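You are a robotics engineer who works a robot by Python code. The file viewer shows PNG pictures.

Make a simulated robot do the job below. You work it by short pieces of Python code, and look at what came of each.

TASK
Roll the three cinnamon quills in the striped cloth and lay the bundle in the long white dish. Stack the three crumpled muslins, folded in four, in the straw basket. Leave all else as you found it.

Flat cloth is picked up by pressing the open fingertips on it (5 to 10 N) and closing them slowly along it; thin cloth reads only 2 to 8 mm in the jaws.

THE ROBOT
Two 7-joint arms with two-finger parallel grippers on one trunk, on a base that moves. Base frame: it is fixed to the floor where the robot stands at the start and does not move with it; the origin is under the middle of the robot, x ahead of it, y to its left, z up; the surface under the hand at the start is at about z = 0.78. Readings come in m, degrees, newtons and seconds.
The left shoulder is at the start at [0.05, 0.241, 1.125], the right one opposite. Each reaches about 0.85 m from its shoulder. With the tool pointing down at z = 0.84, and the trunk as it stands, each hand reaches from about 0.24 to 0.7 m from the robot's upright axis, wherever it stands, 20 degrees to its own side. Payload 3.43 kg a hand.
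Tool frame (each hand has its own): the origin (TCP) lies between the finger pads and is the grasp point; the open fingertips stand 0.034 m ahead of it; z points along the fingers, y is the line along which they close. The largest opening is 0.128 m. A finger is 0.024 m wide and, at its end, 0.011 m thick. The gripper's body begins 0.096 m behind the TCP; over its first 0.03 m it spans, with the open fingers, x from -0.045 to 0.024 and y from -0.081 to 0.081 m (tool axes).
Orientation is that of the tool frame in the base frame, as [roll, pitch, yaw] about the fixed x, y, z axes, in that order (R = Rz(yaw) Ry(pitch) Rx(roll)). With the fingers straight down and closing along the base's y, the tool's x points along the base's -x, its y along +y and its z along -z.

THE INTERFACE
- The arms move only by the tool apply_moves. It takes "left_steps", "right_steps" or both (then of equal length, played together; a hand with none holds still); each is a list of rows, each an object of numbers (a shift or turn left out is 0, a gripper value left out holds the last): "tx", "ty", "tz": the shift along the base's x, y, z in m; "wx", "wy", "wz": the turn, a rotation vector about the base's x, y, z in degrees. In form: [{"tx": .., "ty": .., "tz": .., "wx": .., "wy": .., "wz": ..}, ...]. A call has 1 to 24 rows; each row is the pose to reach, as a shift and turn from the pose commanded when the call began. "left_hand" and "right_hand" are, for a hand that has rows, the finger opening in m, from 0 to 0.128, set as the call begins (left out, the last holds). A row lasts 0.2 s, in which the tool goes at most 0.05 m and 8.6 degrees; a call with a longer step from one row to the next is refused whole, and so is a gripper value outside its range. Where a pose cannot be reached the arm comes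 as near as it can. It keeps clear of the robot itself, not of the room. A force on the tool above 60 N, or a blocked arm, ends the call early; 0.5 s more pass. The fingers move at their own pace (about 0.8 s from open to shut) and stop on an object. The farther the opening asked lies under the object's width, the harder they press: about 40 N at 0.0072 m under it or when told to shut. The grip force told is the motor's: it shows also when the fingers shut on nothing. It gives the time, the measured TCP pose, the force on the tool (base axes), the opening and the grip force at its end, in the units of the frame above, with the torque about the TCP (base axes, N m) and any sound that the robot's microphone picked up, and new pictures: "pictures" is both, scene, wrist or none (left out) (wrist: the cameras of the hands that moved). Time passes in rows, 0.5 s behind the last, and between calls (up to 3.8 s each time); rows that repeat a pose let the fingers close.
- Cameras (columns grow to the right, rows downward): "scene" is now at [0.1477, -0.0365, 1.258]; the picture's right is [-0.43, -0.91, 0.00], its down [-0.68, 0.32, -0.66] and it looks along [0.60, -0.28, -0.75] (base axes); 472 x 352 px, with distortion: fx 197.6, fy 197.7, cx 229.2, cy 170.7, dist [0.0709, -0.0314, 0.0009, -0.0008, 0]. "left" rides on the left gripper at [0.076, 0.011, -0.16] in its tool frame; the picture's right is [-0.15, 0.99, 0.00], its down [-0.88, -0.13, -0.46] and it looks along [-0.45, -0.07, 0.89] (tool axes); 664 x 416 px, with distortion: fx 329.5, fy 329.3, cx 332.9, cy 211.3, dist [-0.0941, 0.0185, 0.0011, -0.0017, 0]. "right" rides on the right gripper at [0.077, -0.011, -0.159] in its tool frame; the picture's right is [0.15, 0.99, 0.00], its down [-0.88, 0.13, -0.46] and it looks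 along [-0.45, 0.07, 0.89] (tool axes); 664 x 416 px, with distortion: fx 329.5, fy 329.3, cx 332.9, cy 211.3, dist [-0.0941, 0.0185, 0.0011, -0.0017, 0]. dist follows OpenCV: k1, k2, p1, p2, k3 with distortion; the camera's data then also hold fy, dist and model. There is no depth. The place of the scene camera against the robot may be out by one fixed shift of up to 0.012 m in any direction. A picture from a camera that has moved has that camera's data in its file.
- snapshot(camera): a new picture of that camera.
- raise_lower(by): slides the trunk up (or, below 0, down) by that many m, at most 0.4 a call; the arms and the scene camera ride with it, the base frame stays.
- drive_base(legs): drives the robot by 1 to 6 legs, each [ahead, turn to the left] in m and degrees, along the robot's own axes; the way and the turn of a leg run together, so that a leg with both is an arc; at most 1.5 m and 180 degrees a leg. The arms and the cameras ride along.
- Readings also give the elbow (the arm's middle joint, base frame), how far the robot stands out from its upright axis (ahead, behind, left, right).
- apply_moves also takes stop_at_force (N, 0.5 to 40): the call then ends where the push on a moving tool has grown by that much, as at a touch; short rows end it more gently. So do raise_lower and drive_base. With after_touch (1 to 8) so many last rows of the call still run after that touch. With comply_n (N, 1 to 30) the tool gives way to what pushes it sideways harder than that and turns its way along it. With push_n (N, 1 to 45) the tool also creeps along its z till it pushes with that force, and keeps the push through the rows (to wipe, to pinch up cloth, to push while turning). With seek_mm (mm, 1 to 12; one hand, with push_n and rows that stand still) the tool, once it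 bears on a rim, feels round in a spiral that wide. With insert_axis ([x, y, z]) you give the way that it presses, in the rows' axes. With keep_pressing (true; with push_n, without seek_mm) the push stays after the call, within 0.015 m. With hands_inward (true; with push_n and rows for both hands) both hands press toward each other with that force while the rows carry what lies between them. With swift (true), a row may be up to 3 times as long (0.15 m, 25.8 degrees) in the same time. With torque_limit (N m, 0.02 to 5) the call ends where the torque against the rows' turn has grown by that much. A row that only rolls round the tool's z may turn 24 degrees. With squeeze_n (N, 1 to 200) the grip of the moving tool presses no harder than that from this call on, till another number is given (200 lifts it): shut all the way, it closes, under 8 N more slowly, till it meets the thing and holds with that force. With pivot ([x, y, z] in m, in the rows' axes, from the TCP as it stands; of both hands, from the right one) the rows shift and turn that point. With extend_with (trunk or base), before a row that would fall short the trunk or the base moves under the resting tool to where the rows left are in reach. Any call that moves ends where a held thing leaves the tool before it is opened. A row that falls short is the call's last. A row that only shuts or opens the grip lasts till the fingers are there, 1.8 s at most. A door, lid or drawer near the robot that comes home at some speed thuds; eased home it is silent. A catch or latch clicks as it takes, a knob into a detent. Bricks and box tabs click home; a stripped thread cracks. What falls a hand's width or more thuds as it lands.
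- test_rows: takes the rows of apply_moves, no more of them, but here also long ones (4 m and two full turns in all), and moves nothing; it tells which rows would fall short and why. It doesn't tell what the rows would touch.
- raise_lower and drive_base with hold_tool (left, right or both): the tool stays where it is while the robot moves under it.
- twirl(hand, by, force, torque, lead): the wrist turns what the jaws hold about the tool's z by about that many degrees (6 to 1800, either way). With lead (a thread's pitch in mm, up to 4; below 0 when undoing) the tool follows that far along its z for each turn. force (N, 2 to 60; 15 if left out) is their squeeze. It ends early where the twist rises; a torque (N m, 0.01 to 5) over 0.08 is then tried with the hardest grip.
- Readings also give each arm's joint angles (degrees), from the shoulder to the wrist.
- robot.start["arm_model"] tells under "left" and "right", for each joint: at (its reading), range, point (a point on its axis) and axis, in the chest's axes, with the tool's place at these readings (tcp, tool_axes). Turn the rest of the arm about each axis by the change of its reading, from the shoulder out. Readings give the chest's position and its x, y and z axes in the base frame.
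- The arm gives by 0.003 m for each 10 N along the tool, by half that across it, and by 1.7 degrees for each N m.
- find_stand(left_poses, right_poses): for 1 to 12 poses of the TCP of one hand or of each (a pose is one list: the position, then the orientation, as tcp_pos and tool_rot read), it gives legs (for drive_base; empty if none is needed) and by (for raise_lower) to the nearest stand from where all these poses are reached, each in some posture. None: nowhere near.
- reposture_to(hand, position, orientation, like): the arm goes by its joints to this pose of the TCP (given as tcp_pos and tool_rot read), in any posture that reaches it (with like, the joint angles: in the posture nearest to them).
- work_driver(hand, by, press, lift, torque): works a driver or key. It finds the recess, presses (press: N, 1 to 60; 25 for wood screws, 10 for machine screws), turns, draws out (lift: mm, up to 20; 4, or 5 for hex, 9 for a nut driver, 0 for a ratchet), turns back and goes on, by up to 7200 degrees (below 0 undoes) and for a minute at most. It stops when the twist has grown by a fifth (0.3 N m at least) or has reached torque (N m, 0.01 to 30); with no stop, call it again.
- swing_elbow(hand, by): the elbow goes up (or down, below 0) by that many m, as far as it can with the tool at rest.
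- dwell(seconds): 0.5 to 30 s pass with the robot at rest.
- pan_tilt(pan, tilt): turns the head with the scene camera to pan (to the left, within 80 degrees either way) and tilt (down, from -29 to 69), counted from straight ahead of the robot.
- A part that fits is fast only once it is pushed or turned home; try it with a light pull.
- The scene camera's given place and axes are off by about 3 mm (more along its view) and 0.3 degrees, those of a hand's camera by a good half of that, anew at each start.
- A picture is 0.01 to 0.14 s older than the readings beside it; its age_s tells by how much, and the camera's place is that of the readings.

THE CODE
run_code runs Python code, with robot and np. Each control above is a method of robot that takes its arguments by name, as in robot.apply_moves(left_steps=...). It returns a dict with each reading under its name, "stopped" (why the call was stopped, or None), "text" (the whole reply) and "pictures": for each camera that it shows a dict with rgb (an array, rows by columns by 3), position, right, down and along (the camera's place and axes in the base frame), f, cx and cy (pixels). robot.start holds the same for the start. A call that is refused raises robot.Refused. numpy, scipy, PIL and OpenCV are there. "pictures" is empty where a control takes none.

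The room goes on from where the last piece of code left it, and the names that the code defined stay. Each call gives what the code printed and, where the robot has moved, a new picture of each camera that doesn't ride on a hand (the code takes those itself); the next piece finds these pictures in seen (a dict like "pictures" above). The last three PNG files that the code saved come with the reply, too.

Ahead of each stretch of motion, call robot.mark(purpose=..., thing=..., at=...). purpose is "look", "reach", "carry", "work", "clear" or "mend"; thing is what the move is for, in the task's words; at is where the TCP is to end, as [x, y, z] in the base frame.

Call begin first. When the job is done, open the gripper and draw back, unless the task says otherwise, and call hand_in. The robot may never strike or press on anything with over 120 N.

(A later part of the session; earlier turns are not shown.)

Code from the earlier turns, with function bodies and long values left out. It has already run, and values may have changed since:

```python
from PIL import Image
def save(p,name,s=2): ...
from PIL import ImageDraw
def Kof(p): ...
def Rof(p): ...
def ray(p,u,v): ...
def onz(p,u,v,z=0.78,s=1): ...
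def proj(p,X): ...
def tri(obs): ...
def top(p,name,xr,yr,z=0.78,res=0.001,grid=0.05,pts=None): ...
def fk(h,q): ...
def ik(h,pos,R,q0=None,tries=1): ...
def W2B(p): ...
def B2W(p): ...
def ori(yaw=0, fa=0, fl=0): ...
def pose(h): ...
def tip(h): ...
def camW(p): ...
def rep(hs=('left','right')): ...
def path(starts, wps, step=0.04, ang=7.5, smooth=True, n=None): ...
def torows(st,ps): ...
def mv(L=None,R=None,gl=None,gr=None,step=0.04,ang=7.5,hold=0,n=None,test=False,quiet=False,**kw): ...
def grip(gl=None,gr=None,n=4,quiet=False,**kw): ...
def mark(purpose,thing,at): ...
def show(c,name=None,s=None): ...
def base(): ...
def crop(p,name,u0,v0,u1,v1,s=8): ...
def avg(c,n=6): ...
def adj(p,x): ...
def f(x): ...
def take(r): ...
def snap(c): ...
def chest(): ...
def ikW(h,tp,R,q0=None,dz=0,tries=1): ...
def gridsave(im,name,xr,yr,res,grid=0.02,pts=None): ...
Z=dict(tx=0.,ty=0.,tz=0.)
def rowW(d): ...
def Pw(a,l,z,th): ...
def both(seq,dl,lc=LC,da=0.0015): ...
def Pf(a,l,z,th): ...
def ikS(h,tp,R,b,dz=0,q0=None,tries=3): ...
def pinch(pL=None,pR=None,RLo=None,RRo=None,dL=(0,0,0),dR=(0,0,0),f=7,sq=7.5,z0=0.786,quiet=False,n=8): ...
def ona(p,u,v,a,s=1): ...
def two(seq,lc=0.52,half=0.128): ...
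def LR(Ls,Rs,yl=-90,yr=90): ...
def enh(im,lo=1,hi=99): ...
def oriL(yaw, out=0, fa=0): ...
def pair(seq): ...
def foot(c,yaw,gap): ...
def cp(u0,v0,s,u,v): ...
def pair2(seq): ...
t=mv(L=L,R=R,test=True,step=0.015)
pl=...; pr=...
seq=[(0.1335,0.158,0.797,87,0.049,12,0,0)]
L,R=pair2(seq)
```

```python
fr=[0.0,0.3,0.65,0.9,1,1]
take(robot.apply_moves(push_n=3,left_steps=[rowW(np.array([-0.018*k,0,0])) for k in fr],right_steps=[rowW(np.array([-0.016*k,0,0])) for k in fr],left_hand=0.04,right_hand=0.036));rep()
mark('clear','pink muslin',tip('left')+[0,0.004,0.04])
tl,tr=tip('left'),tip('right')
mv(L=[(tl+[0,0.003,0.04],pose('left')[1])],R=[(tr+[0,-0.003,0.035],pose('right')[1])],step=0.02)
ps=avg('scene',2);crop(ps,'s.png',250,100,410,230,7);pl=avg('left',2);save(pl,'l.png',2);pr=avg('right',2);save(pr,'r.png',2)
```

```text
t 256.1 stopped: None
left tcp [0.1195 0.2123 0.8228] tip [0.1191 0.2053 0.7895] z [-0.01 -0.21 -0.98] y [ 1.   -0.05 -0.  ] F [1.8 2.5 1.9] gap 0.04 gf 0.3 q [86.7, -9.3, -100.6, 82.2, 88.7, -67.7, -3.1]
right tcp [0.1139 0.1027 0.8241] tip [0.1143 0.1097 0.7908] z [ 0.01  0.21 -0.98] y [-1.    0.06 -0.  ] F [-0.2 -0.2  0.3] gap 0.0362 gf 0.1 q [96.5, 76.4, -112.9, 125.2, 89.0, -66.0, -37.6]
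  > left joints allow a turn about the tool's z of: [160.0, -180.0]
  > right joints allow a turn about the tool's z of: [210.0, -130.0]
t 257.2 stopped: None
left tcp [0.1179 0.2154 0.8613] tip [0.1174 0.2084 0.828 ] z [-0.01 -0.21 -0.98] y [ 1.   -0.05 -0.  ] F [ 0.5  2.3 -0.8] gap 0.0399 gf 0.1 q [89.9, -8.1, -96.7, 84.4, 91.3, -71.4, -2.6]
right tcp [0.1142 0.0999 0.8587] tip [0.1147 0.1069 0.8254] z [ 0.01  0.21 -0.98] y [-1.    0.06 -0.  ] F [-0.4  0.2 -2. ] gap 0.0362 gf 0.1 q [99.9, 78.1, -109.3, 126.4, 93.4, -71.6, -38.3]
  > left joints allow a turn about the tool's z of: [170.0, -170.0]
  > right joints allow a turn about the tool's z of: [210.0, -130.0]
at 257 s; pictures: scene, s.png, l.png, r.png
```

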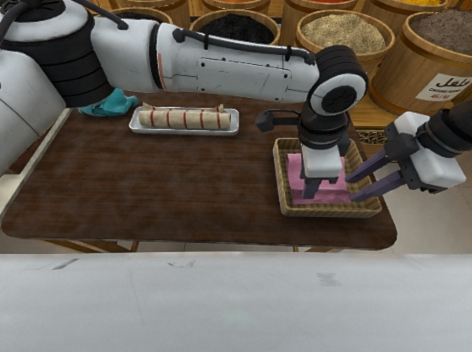

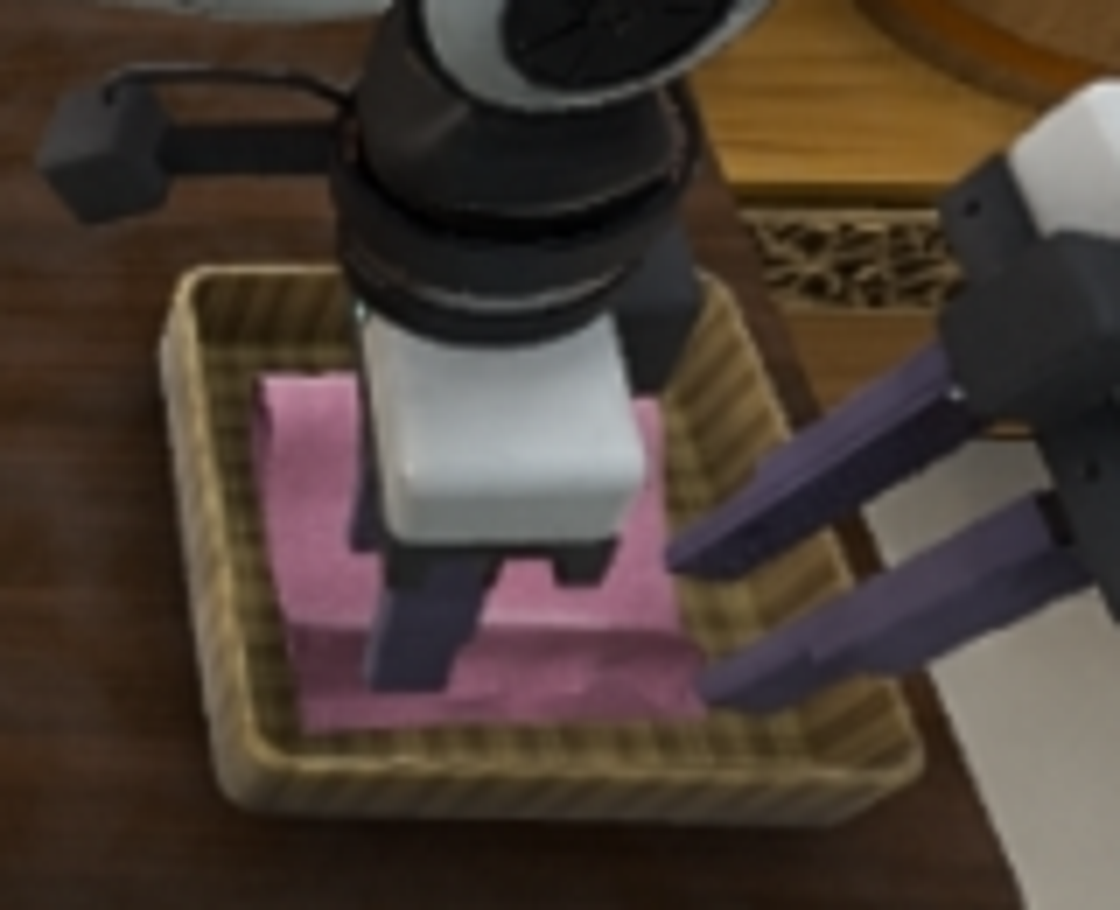

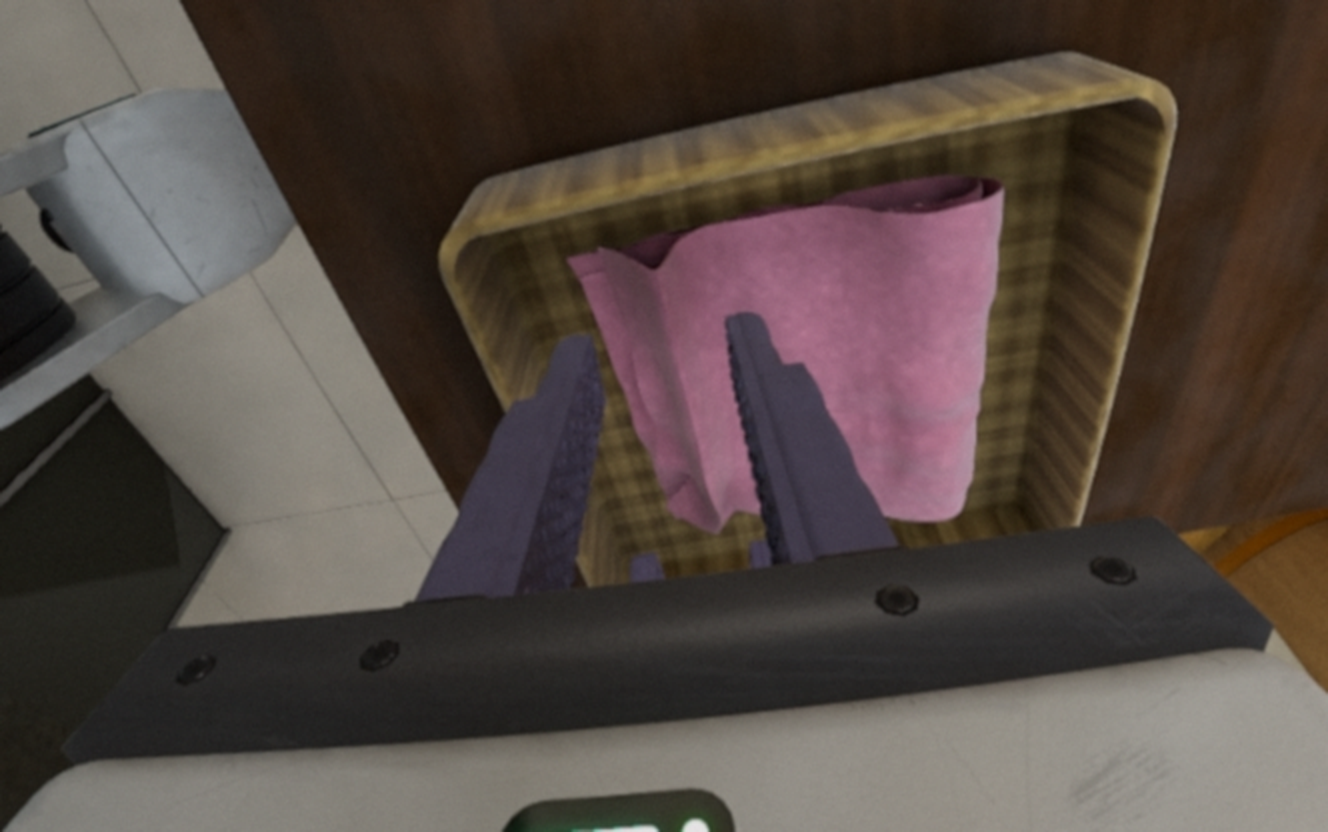

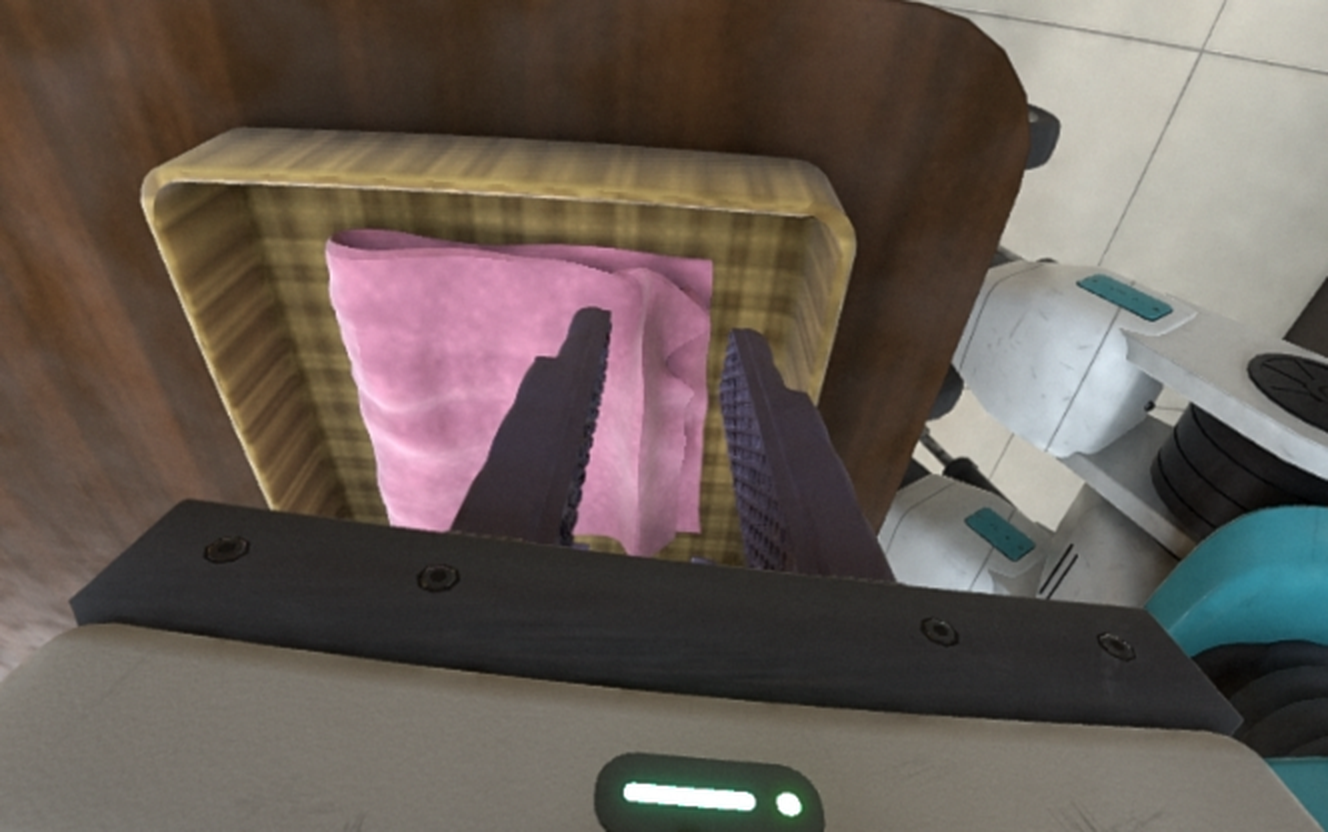

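```python
print(tri([(pl,657,267,2),(pr,642,560,2)]),tri([(pl,718,532,2),(pr,638,272,2)]),tri([(pl,568,258,2),(pr,700,533,2)]),tri([(pl,668,505,2),(pr,712,262,2)]))
print(tri([(pl,657,267,2),(ps,*[2*x+.5 for x in cp(250,100,7,305,625)],2)]))
print(tri([(pl,1002,192,2),(ps,*[2*x+.5 for x in cp(250,100,7,265,380)],2)]))
```

```text
(array([0.11659545, 0.22924926, 0.80378954]), [np.float64(0.0016516069709691951), np.float64(0.0016516069709692144)]) (array([0.12171081, 0.09020309, 0.79753337]), [np.float64(0.0035672733567542287), np.float64(0.0035672733567542274)]) (array([0.08724024, 0.2301226 , 0.78421315]), [np.float64(0.0007638875353855849), np.float64(0.0007638875353856106)]) (array([0.09760243, 0.09322494, 0.77784956]), [np.float64(0.0020315797703175115), np.float64(0.002031579770317528)])
(array([0.11874869, 0.23192684, 0.80958359]), [np.float64(3.094071346300077e-05), np.float64(3.0940713463013155e-05)])
(array([0.23495612, 0.22835738, 0.79480687]), [np.float64(0.00095733270579619), np.float64(0.0009573327057962195)])
at 257 s; pictures: none, as the robot has not moved
```

```python
L,R=pair([(0.152,0.160,0.822,89,0.053,8,0),(0.154,0.160,0.7893,89,0.053,8,0)])
t=mv(L=L,R=R,test=True)
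if 'every row' in t['text']:
    mark('work','pink muslin: smooth the hem',[0.137,0.16,0.79])
    mv(L=L,R=R,gl=0.04,gr=0.04,step=0.018)
    fr=[0.0,0.3,0.65,0.9,1]
    take(robot.apply_moves(left_steps=[rowW(np.array([-0.019*k,0,0])) for k in fr],right_steps=[rowW(np.array([-0.019*k,0,0])) for k in fr],left_hand=0.078,right_hand=0.078));rep()
    mark('clear','pink muslin',tip('left')+[0.01,0.004,0.07])
    tl,tr=tip('left'),tip('right')
    mv(L=[(tl+[0.004,0.003,0.07],pose('left')[1])],R=[(tr+[0.004,-0.003,0.07],pose('right')[1])],step=0.03)
    ps=avg('scene',2);pl=avg('left',2);save(pl,'l.png',2);pr=avg('right',2);save(pr,'r.png',2)
```

```text
2 rows every row is in reach
t 258.7 stopped: None
left tcp [0.1556 0.2174 0.8231] tip [0.1555 0.2126 0.7894] z [-0.   -0.14 -0.99] y [ 1.   -0.02 -0.  ] F [0.8 1.4 1.2] gap 0.0399 gf 0.4 q [86.8, -12.0, -100.5, 72.3, 91.2, -71.5, -8.4]
right tcp [0.1535 0.1021 0.8231] tip [0.1535 0.1068 0.7894] z [-0.    0.14 -0.99] y [-1.    0.01  0.  ] F [-0.2 -0.2 -0.1] gap 0.04 gf 0.0 q [94.9, 68.2, -110.3, 116.9, 89.7, -69.1, -40.0]
  > left joints allow a turn about the tool's z of: [160.0, -180.0]
  > right joints allow a turn about the tool's z of: [210.0, -130.0]
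t 260.5 stopped: None
left tcp [0.137  0.2175 0.8233] tip [0.1369 0.2126 0.7896] z [-0.   -0.14 -0.99] y [ 1.   -0.02 -0.  ] F [ 2.1  2.  -0.2] gap 0.078 gf 0.1 q [87.0, -11.4, -100.7, 76.8, 90.1, -71.3, -4.3]
right tcp [0.1345 0.102  0.8228] tip [0.1345 0.1067 0.7891] z [-0.    0.14 -0.99] y [-1.    0.01  0.  ] F [0.3 0.3 0.5] gap 0.0781 gf 0.1 q [94.7, 70.8, -110.4, 121.1, 88.0, -69.4, -38.2]
  > left joints allow a turn about the tool's z of: [160.0, -170.0]
  > right joints allow a turn about the tool's z of: [210.0, -130.0]
t 261.8 stopped: None
left tcp [0.1405 0.2205 0.8928] tip [0.1403 0.2156 0.8591] z [-0.   -0.14 -0.99] y [ 1.   -0.02 -0.  ] F [ 1.2  2.4 -0.6] gap 0.0778 gf 0.1 q [93.3, -10.1, -94.6, 78.4, 95.0, -77.4, -4.7]
right tcp [0.1384 0.0991 0.8935] tip [0.1384 0.1037 0.8598] z [ 0.    0.14 -0.99] y [-1.    0.01  0.  ] F [-0.5 -1.1 -1. ] gap 0.0781 gf 0.1 q [104.9, 72.2, -107.9, 122.0, 96.9, -78.4, -39.3]
  > left joints allow a turn about the tool's z of: [160.0, -180.0]
  > right joints allow a turn about the tool's z of: [210.0, -130.0]
at 262 s; pictures: scene, l.png, r.png
```

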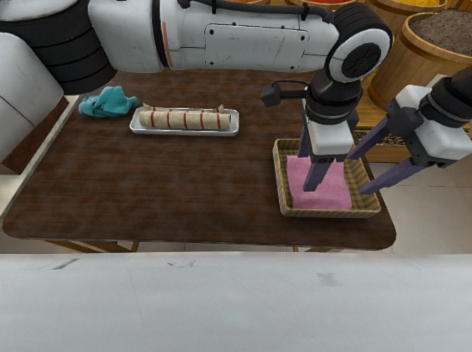

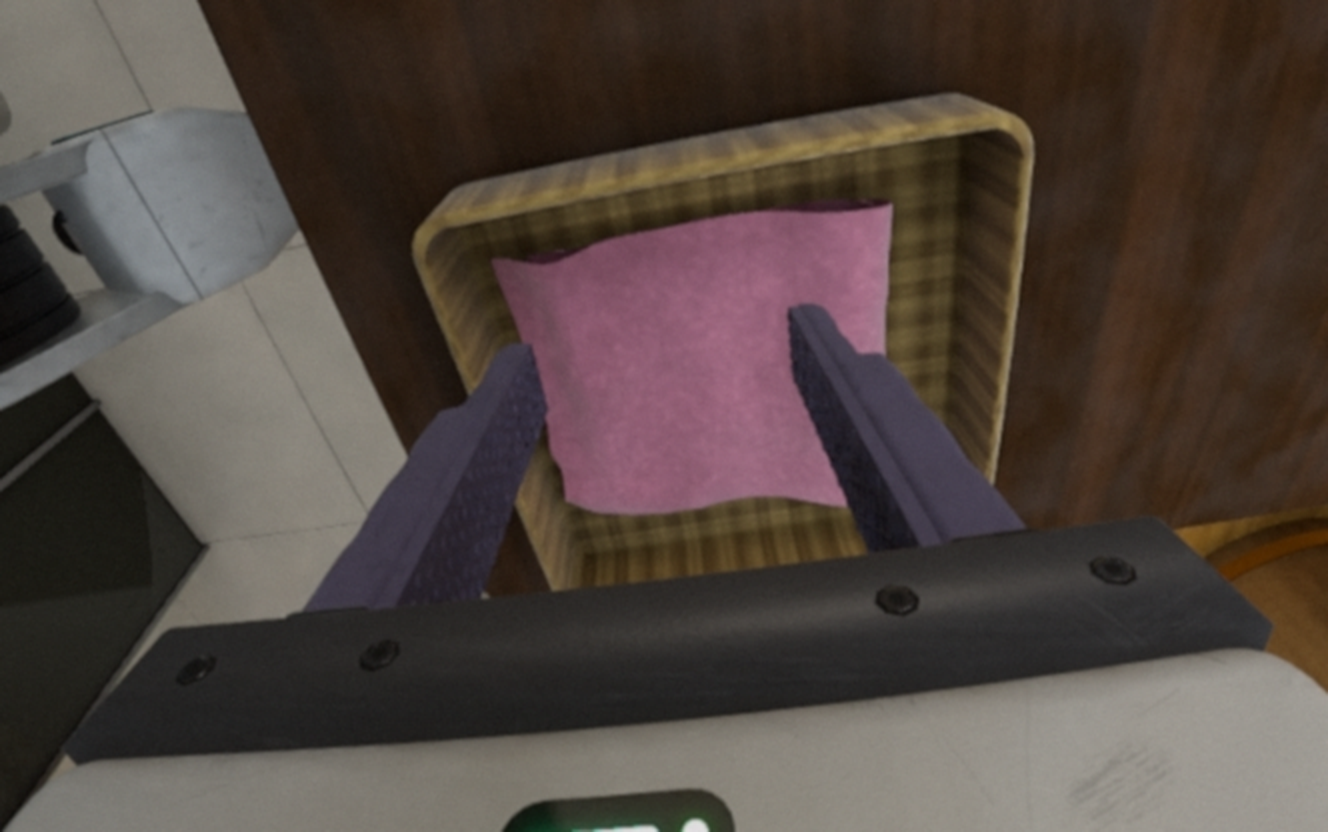

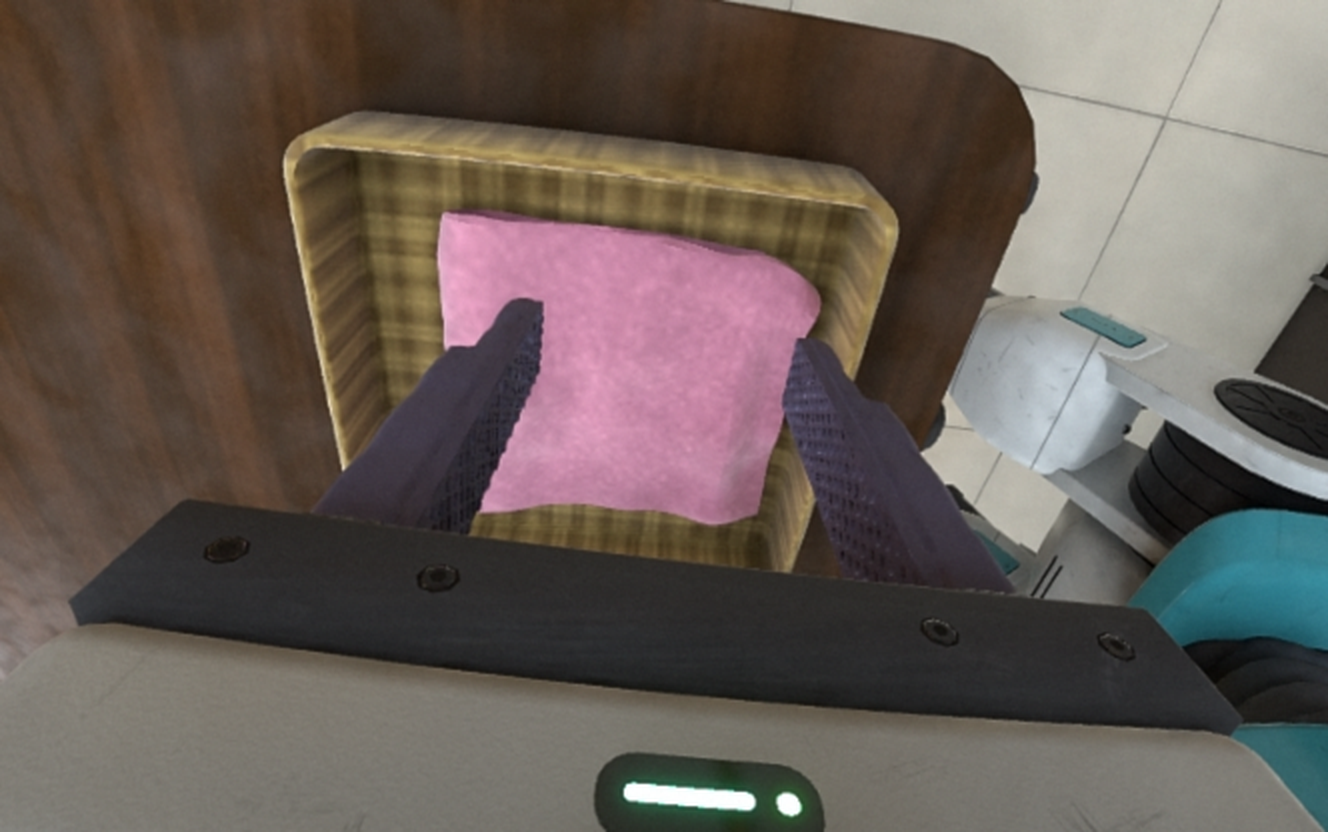

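```python
pink_top=(pl,pr)
L=[([0.16,0.30,0.93],ori(-75,5)),([0.26,0.55,0.96],ori(-40,15)),([0.365,0.765,0.92],ori(0,25))]
R=[([0.145,0.11,0.91],ori(90,0)),([0.16,0.20,0.94],ori(90,0)),([0.17,0.30,0.94],ori(90,0))]
t=mv(L=L,R=R,test=True)
if 'every row' in t['text']:
    mark('reach','teal muslin',[0.365,0.765,0.92])
    mv(L=L,R=R,gl=0.036,gr=0.036)
    ps=avg('scene',3);pl=avg('left',3);save(pl,'l.png',2);crop(ps,'s.png',60,60,170,140,8)
```

```text
17 rows every row is in reach
t 265.7 stopped: None
left tcp [0.3501 0.7653 0.9504] tip [0.3644 0.7654 0.9195] z [ 0.42  0.   -0.91] y [-0.  1.  0.] F [ 0.7  1.1 -1.6] gap 0.0349 gf 0.0 q [100.1, 57.7, -98.3, 84.7, 84.4, -68.4, 26.9]
right tcp [0.1701 0.3002 0.9735] tip [0.1701 0.3001 0.9395] z [-0. -0. -1.] y [-1.  0.  0.] F [-0.5 -1.3 -0.7] gap 0.0351 gf 0.0 q [110.5, 28.1, -99.5, 105.3, 107.6, -86.0, -12.9]
  > left joints allow a turn about the tool's z of: [200.0, -140.0]
  > right joints allow a turn about the tool's z of: [210.0, -160.0]
at 266 s; pictures: scene, l.png, s.png
```

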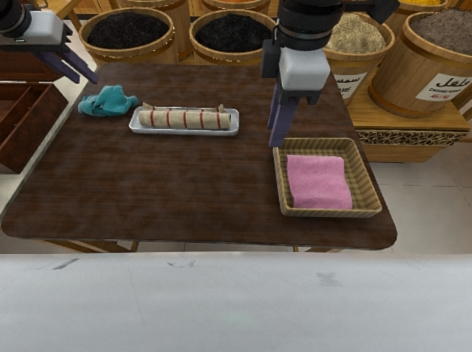

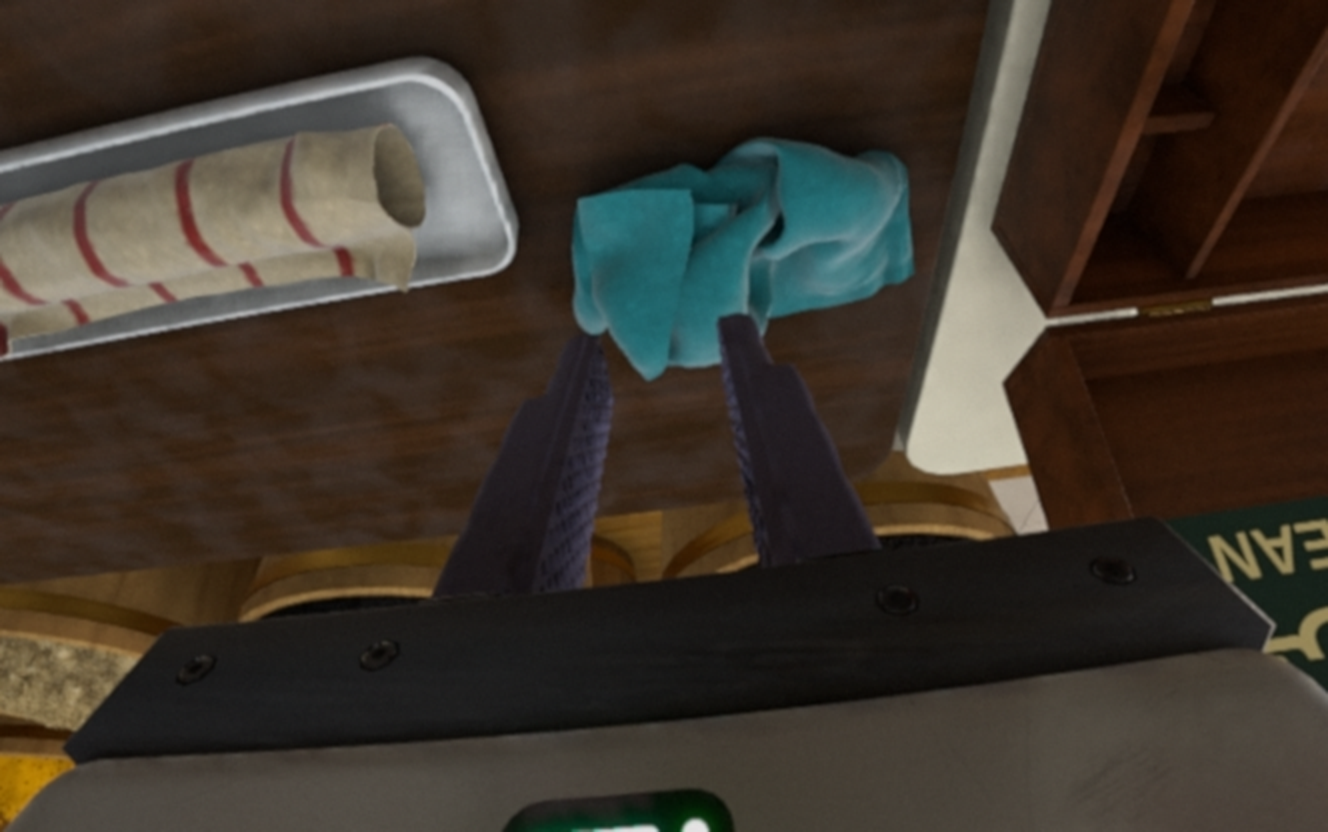

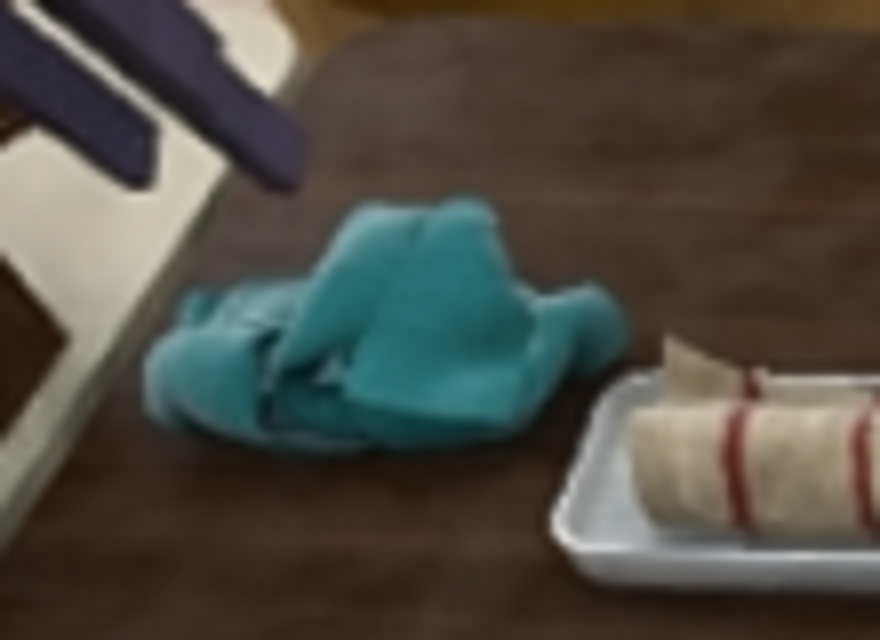

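```python
crop(pl,'l.png',270,55,470,205,6)
S1=lambda u,v:(ps,*cp(60,60,8,u,v),1)
print('corner',tri([(pl,690,190,2),S1(345,392)]))
print('fold end',tri([(pl,578,198,2),S1(513,420)]))
print('far top',tri([(pl,650,378,2),S1(465,200)]))
print('right lobe',tri([(pl,592,332,2),S1(600,290)]))
print('left',tri([(pl,912,275,2),S1(190,295)]))
print('hole',tri([(pl,736,206,2),S1(325,372)]))
```

```text
corner (array([0.37020039, 0.7810251 , 0.81838653]), [np.float64(0.0012839615465825524), np.float64(0.0012839615465826619)])
fold end (array([0.37898912, 0.73026396, 0.79830686]), [np.float64(0.0018915538175677312), np.float64(0.0018915538175676954)])
far top (array([0.455433  , 0.75036352, 0.84223209]), [np.float64(1.9161871474079452e-05), np.float64(1.9161871473985845e-05)])
right lobe (array([0.46242539, 0.71882925, 0.79613547]), [np.float64(0.00029272723856469567), np.float64(0.00029272723856479905)])
left (array([0.46771465, 0.90095056, 0.78054428]), [np.float64(0.0016076916473651255), np.float64(0.0016076916473654124)])
hole (array([0.3885032 , 0.8002343 , 0.80988213]), [np.float64(0.0026680394322254157), np.float64(0.0026680394322255224)])
at 266 s; pictures: l.png
```

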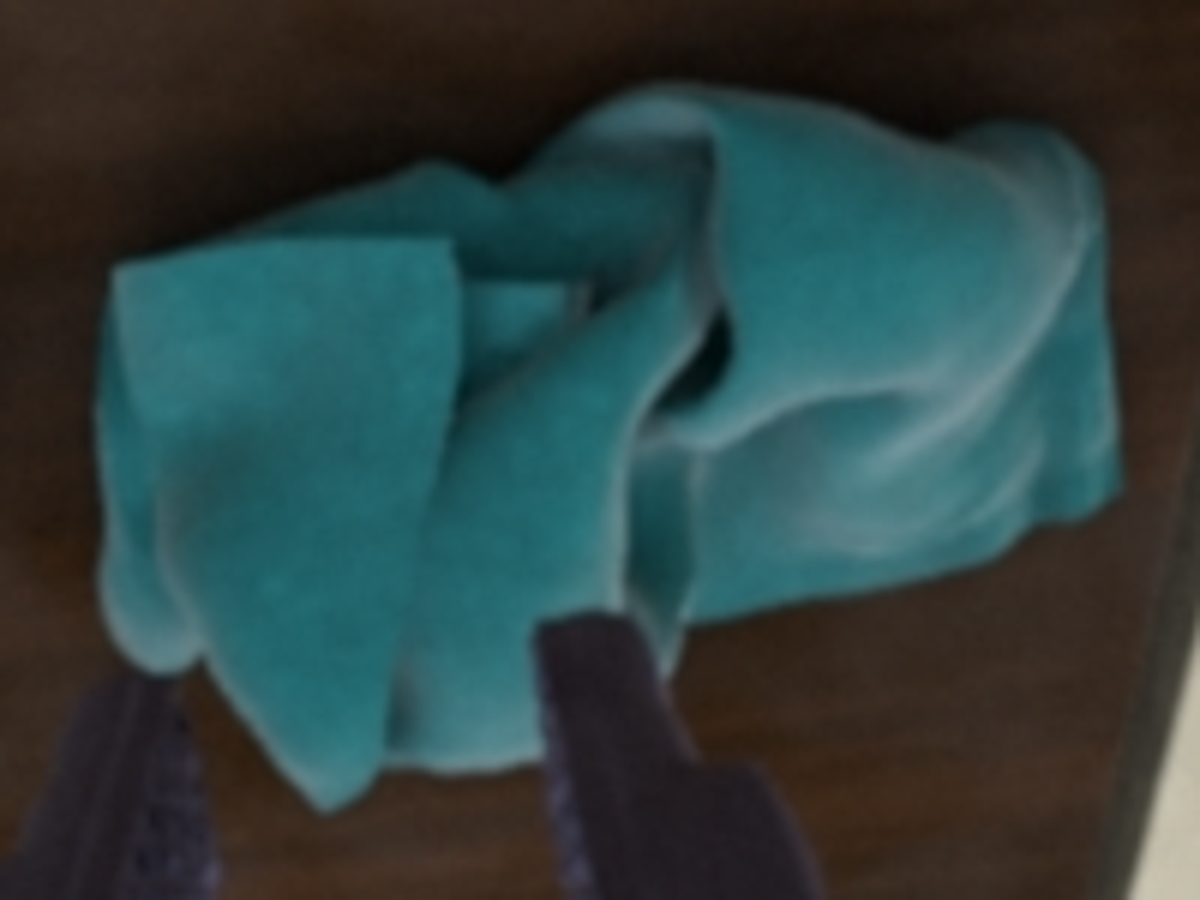

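```python
pl_t0=pl;ps_t0=ps
RG=ori(-90,55)
L=[([0.35,0.767,0.875],ori(-55,42)),([0.345,0.768,0.826],RG)]
t=mv(L=L+[([0.392,0.768,0.818],RG)],test=True)
print(ikW('left',[0.392,0.768,0.818],RG))
```

```text
15 rows every row is in reach
(array([  84.,   66., -112.,   98.,   19.,  -29.,   -9.]), np.float64(0.0), array([-0.07,  0.89,  1.11]))
at 266 s; pictures: scene
```

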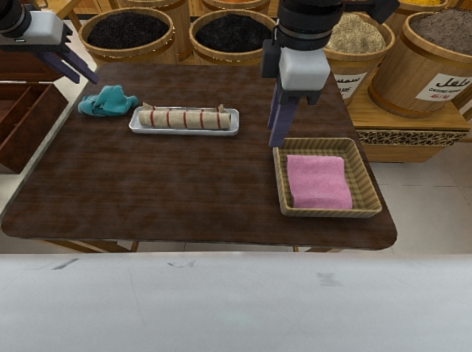

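```python
mark('reach','teal muslin corner',[0.391,0.768,0.818])
mv(L=L,gl=0.028)
pl=avg('left',3);save(pl,'l.png',2);ps=avg('scene',2);crop(ps,'s.png',30,50,170,150,7)
```

```text
t 268.9 stopped: None
left tcp [0.3177 0.7672 0.8461] tip [0.3455 0.7673 0.8266] z [ 0.82  0.   -0.57] y [ 0.57 -0.    0.82] F [0.8 2.4 0. ] gap 0.0268 gf 0.1 q [83.0, 73.5, -110.1, 108.7, 15.5, -33.0, -8.6]
  > left joints allow a turn about the tool's z of: [190.0, -310.0]
at 269 s; pictures: scene, l.png, s.png
```

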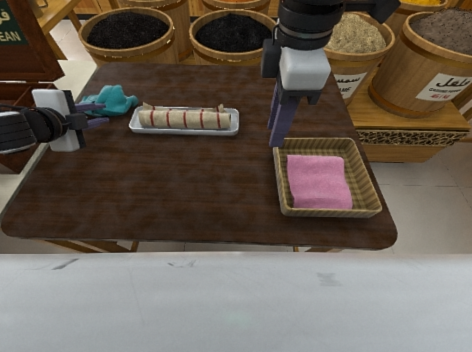

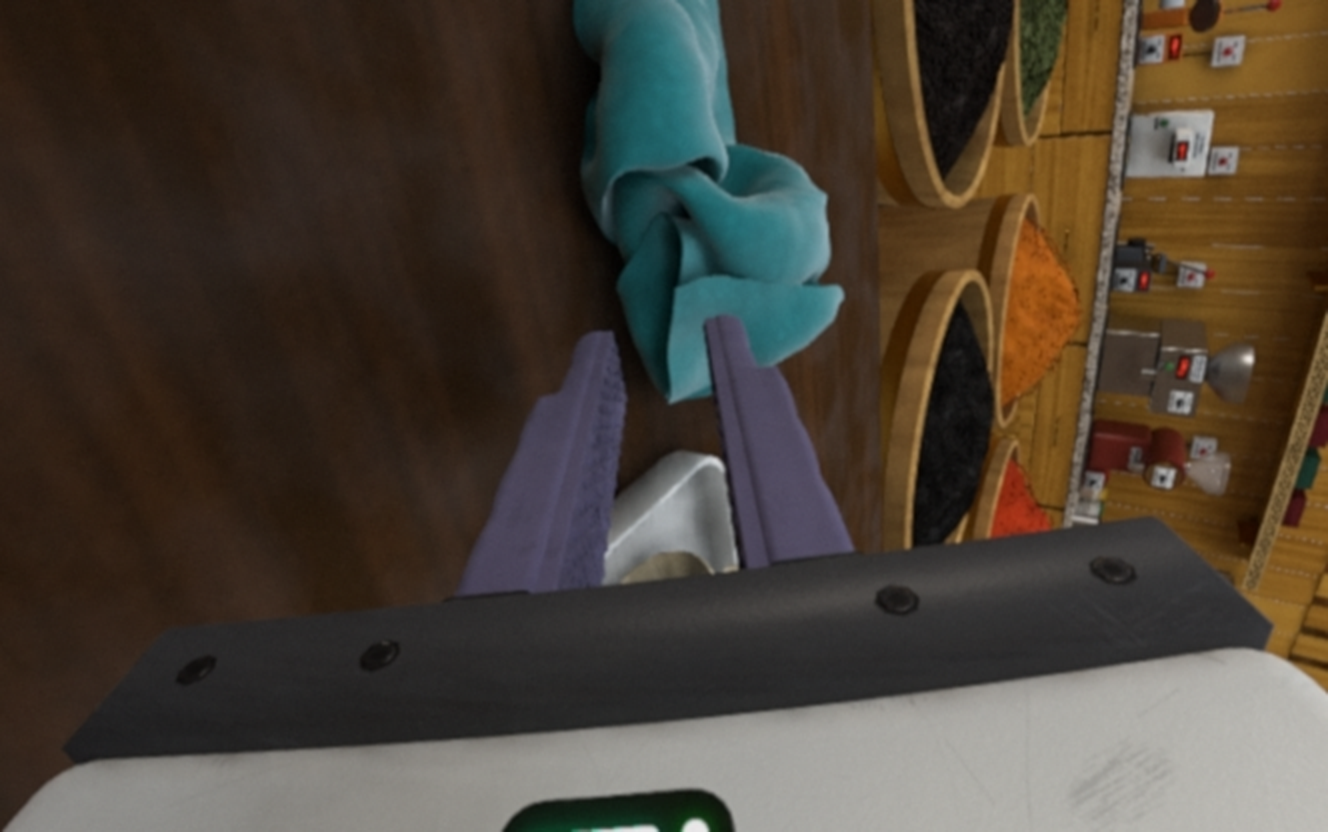

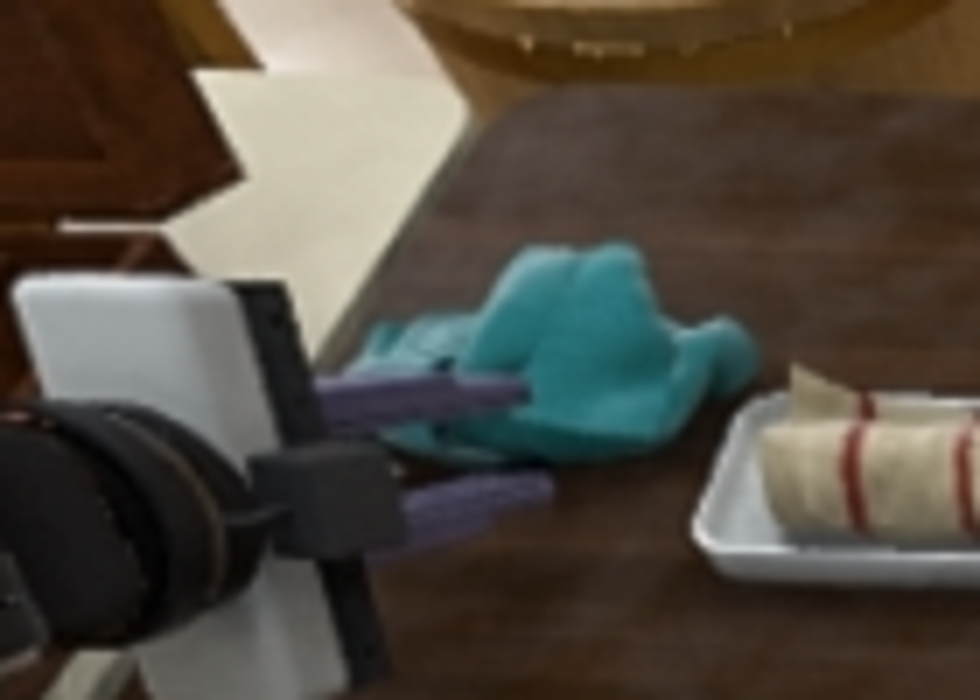

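```python
print('corner',tri([(pl_t0,690,190,2),(pl,675,288,2)]))
print('fold end',tri([(pl_t0,578,198,2),(pl,669,403,2)]))
print('far top',tri([(pl_t0,650,378,2),(pl,843,295,2)]))
print('second',tri([(pl_t0,730,204,2),(pl,679,236,2)]))
print('lobe',tri([(pl_t0,684,164,2),(pl,618,285,2)]))
crop(pl,'l.png',280,80,440,220,7)
```

```text
corner (array([0.3720734 , 0.78193953, 0.81369228]), [np.float64(0.00040511661381540976), np.float64(0.0004051166138155895)])
fold end (array([0.37825543, 0.73154734, 0.79730596]), [np.float64(0.0008716205628752637), np.float64(0.0008716205628753515)])
far top (array([0.46147257, 0.75098006, 0.83783244]), [np.float64(0.0014680134623752863), np.float64(0.0014680134623752444)])
second (array([0.38278907, 0.79813675, 0.81141937]), [np.float64(0.00038561148326783445), np.float64(0.00038561148326773345)])
lobe (array([0.37624841, 0.78101207, 0.78452576]), [np.float64(0.00018999241805482662), np.float64(0.00018999241805468543)])
at 269 s; pictures: l.png
```

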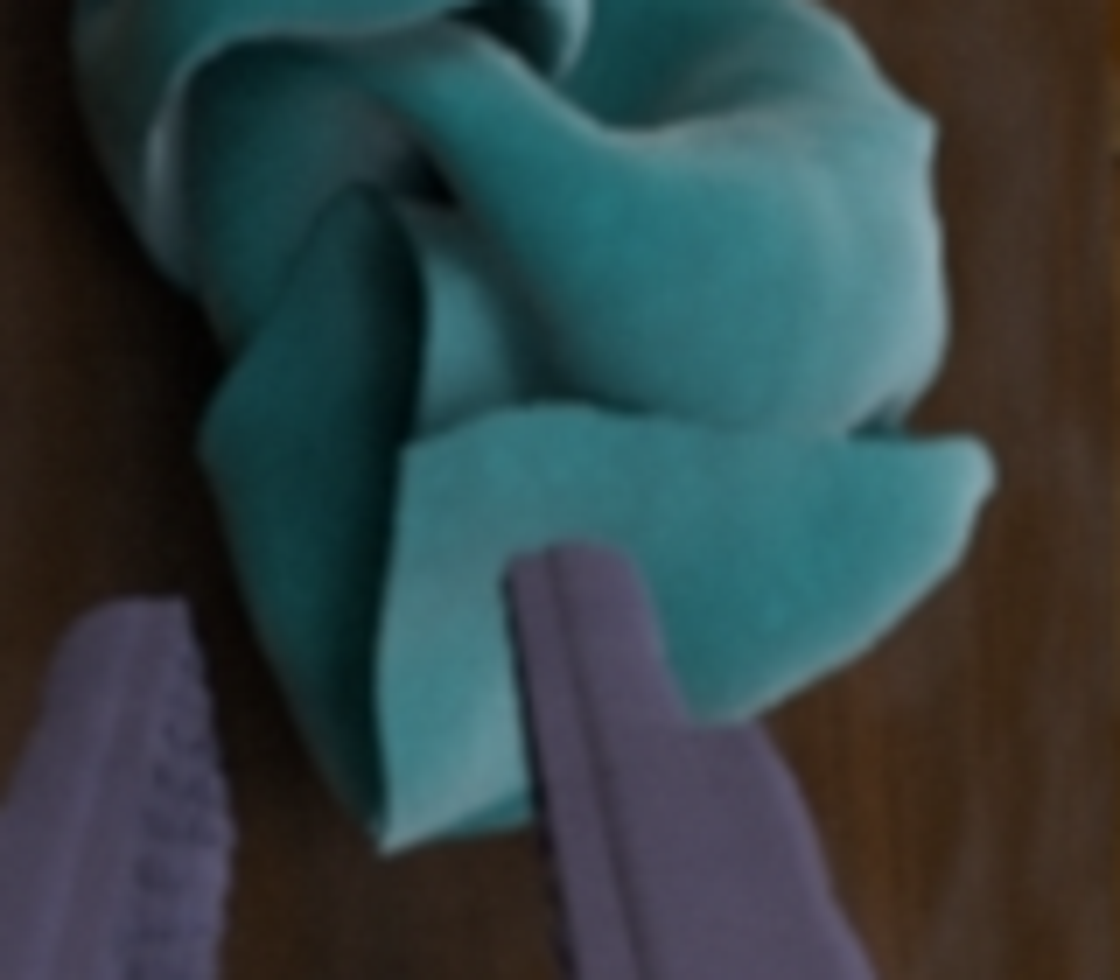

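```python
l0=0.774
mv(L=[([0.372,l0,0.816],RG),([0.3857,l0,0.816],RG),([0.3877,l0,0.824],RG),([0.4017,l0,0.8275],RG)],step=0.007)
pl=avg('left',3);crop(pl,'l.png',270,70,450,240,6)
```

```text
t 271.5 stopped: None
left tcp [0.374  0.7741 0.8468] tip [0.4019 0.7743 0.8273] z [ 0.82  0.   -0.57] y [ 0.57 -0.    0.82] F [-0.2  1.6 -0.7] gap 0.0268 gf 0.1 q [85.2, 64.9, -111.5, 95.6, 22.2, -28.0, -11.7]
  > left joints allow a turn about the tool's z of: [190.0, -310.0]
at 271 s; pictures: scene, l.png
```

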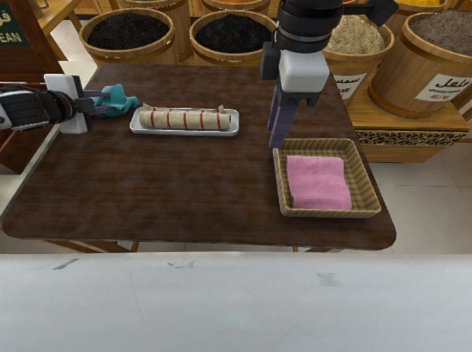

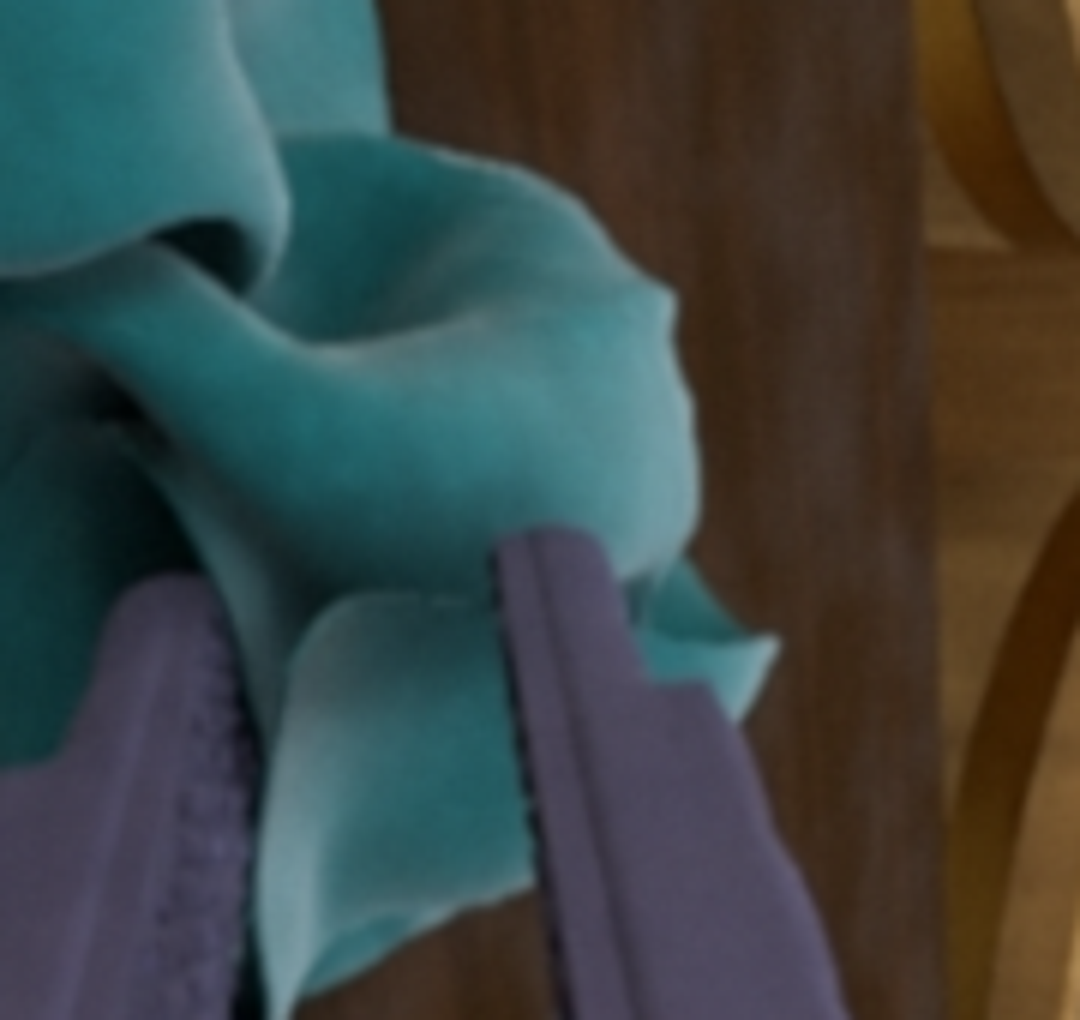

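```python
ps=avg('scene',4);crop(ps,'s.png',70,70,150,130,12)
def tool_pts(h,pts):
    P,R=pose(h);return [P+R@np.array(p) for p in pts]
print(pose('left')[0],tip('left'))
P,R=pose('left');Tp=tip('left')
pts=[Tp+R@np.array([x,y,z]) for y in(-0.0134,0.0134) for x in(-0.012,0.012) for z in(0,-0.01,-0.02,-0.03)]
uv=proj(pl,np.array(pts)).reshape(-1,2)
im=Image.fromarray(pl['rgb'][120:260,280:400]).resize((120*8,140*8),Image.BICUBIC);d=ImageDraw.Draw(im)
for u,v in uv:
    x=(u+.5-280)*8;y=(v+.5-120)*8;d.ellipse([x-3,y-3,x+3,y+3],outline=(255,255,0))
im.save('l.png')
```

```text
[0.37396961 0.77413675 0.8468    ] [0.40185461 0.77425333 0.82734716]
at 271 s; pictures: s.png, l.png
```

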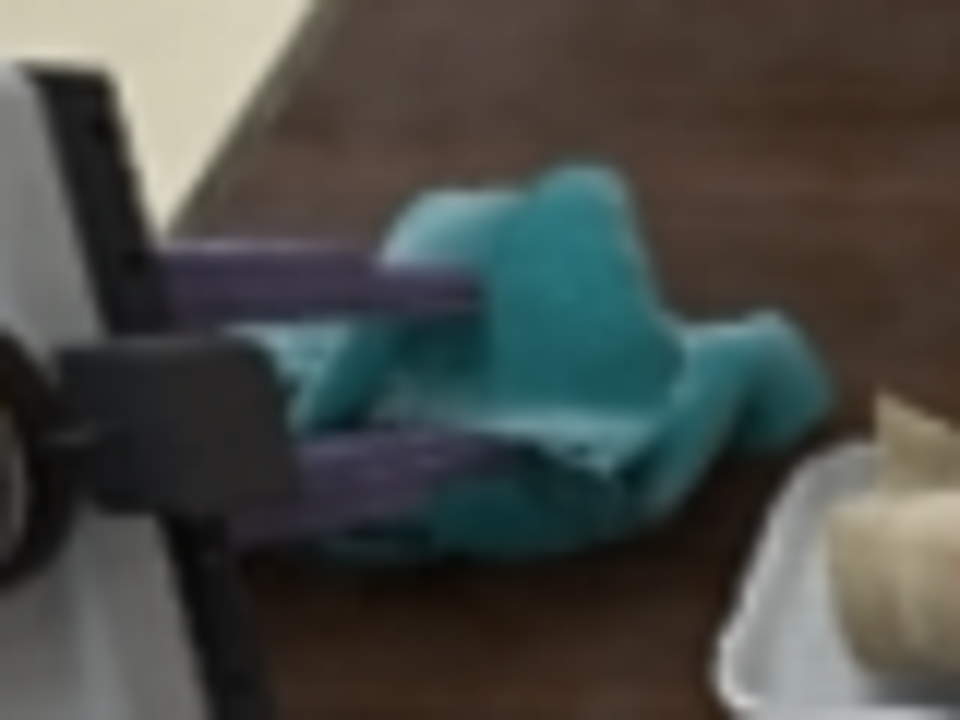

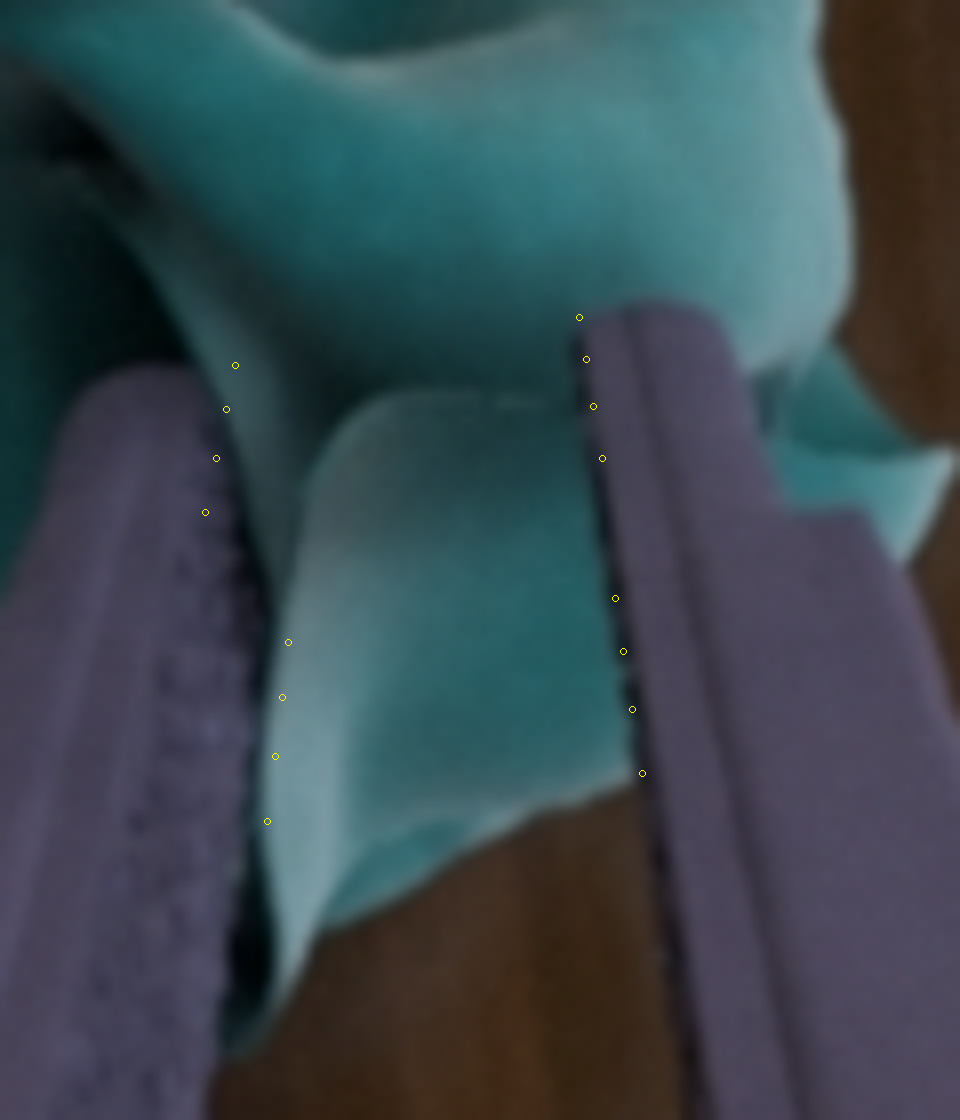

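```python
Tp=tip('left');zt=RG[:,2]
mv(L=[(Tp-zt*0.012,RG)],step=0.006,quiet=True)
def ovl(h,p,name,g):
    P,R=pose(h);Tp=tip(h)
    pts=[Tp+R@np.array([x,y,z]) for y in(-g/2,g/2) for x in(-0.012,0.012) for z in(0,-0.01,-0.02,-0.03)]
    uv=proj(p,np.array(pts)).reshape(-1,2)
    im=Image.fromarray(p['rgb'][110:260,270:400]).resize((130*7,150*7),Image.BICUBIC);d=ImageDraw.Draw(im)
    for u,v in uv:
        x=(u+.5-270)*7;y=(v+.5-110)*7;d.ellipse([x-3,y-3,x+3,y+3],outline=(255,255,0))
    im.save(name)
pl_b=pl;pl=avg('left',4);ovl('left',pl,'l.png',0.0268)
```

```text
at 273 s; pictures: scene, l.png
```

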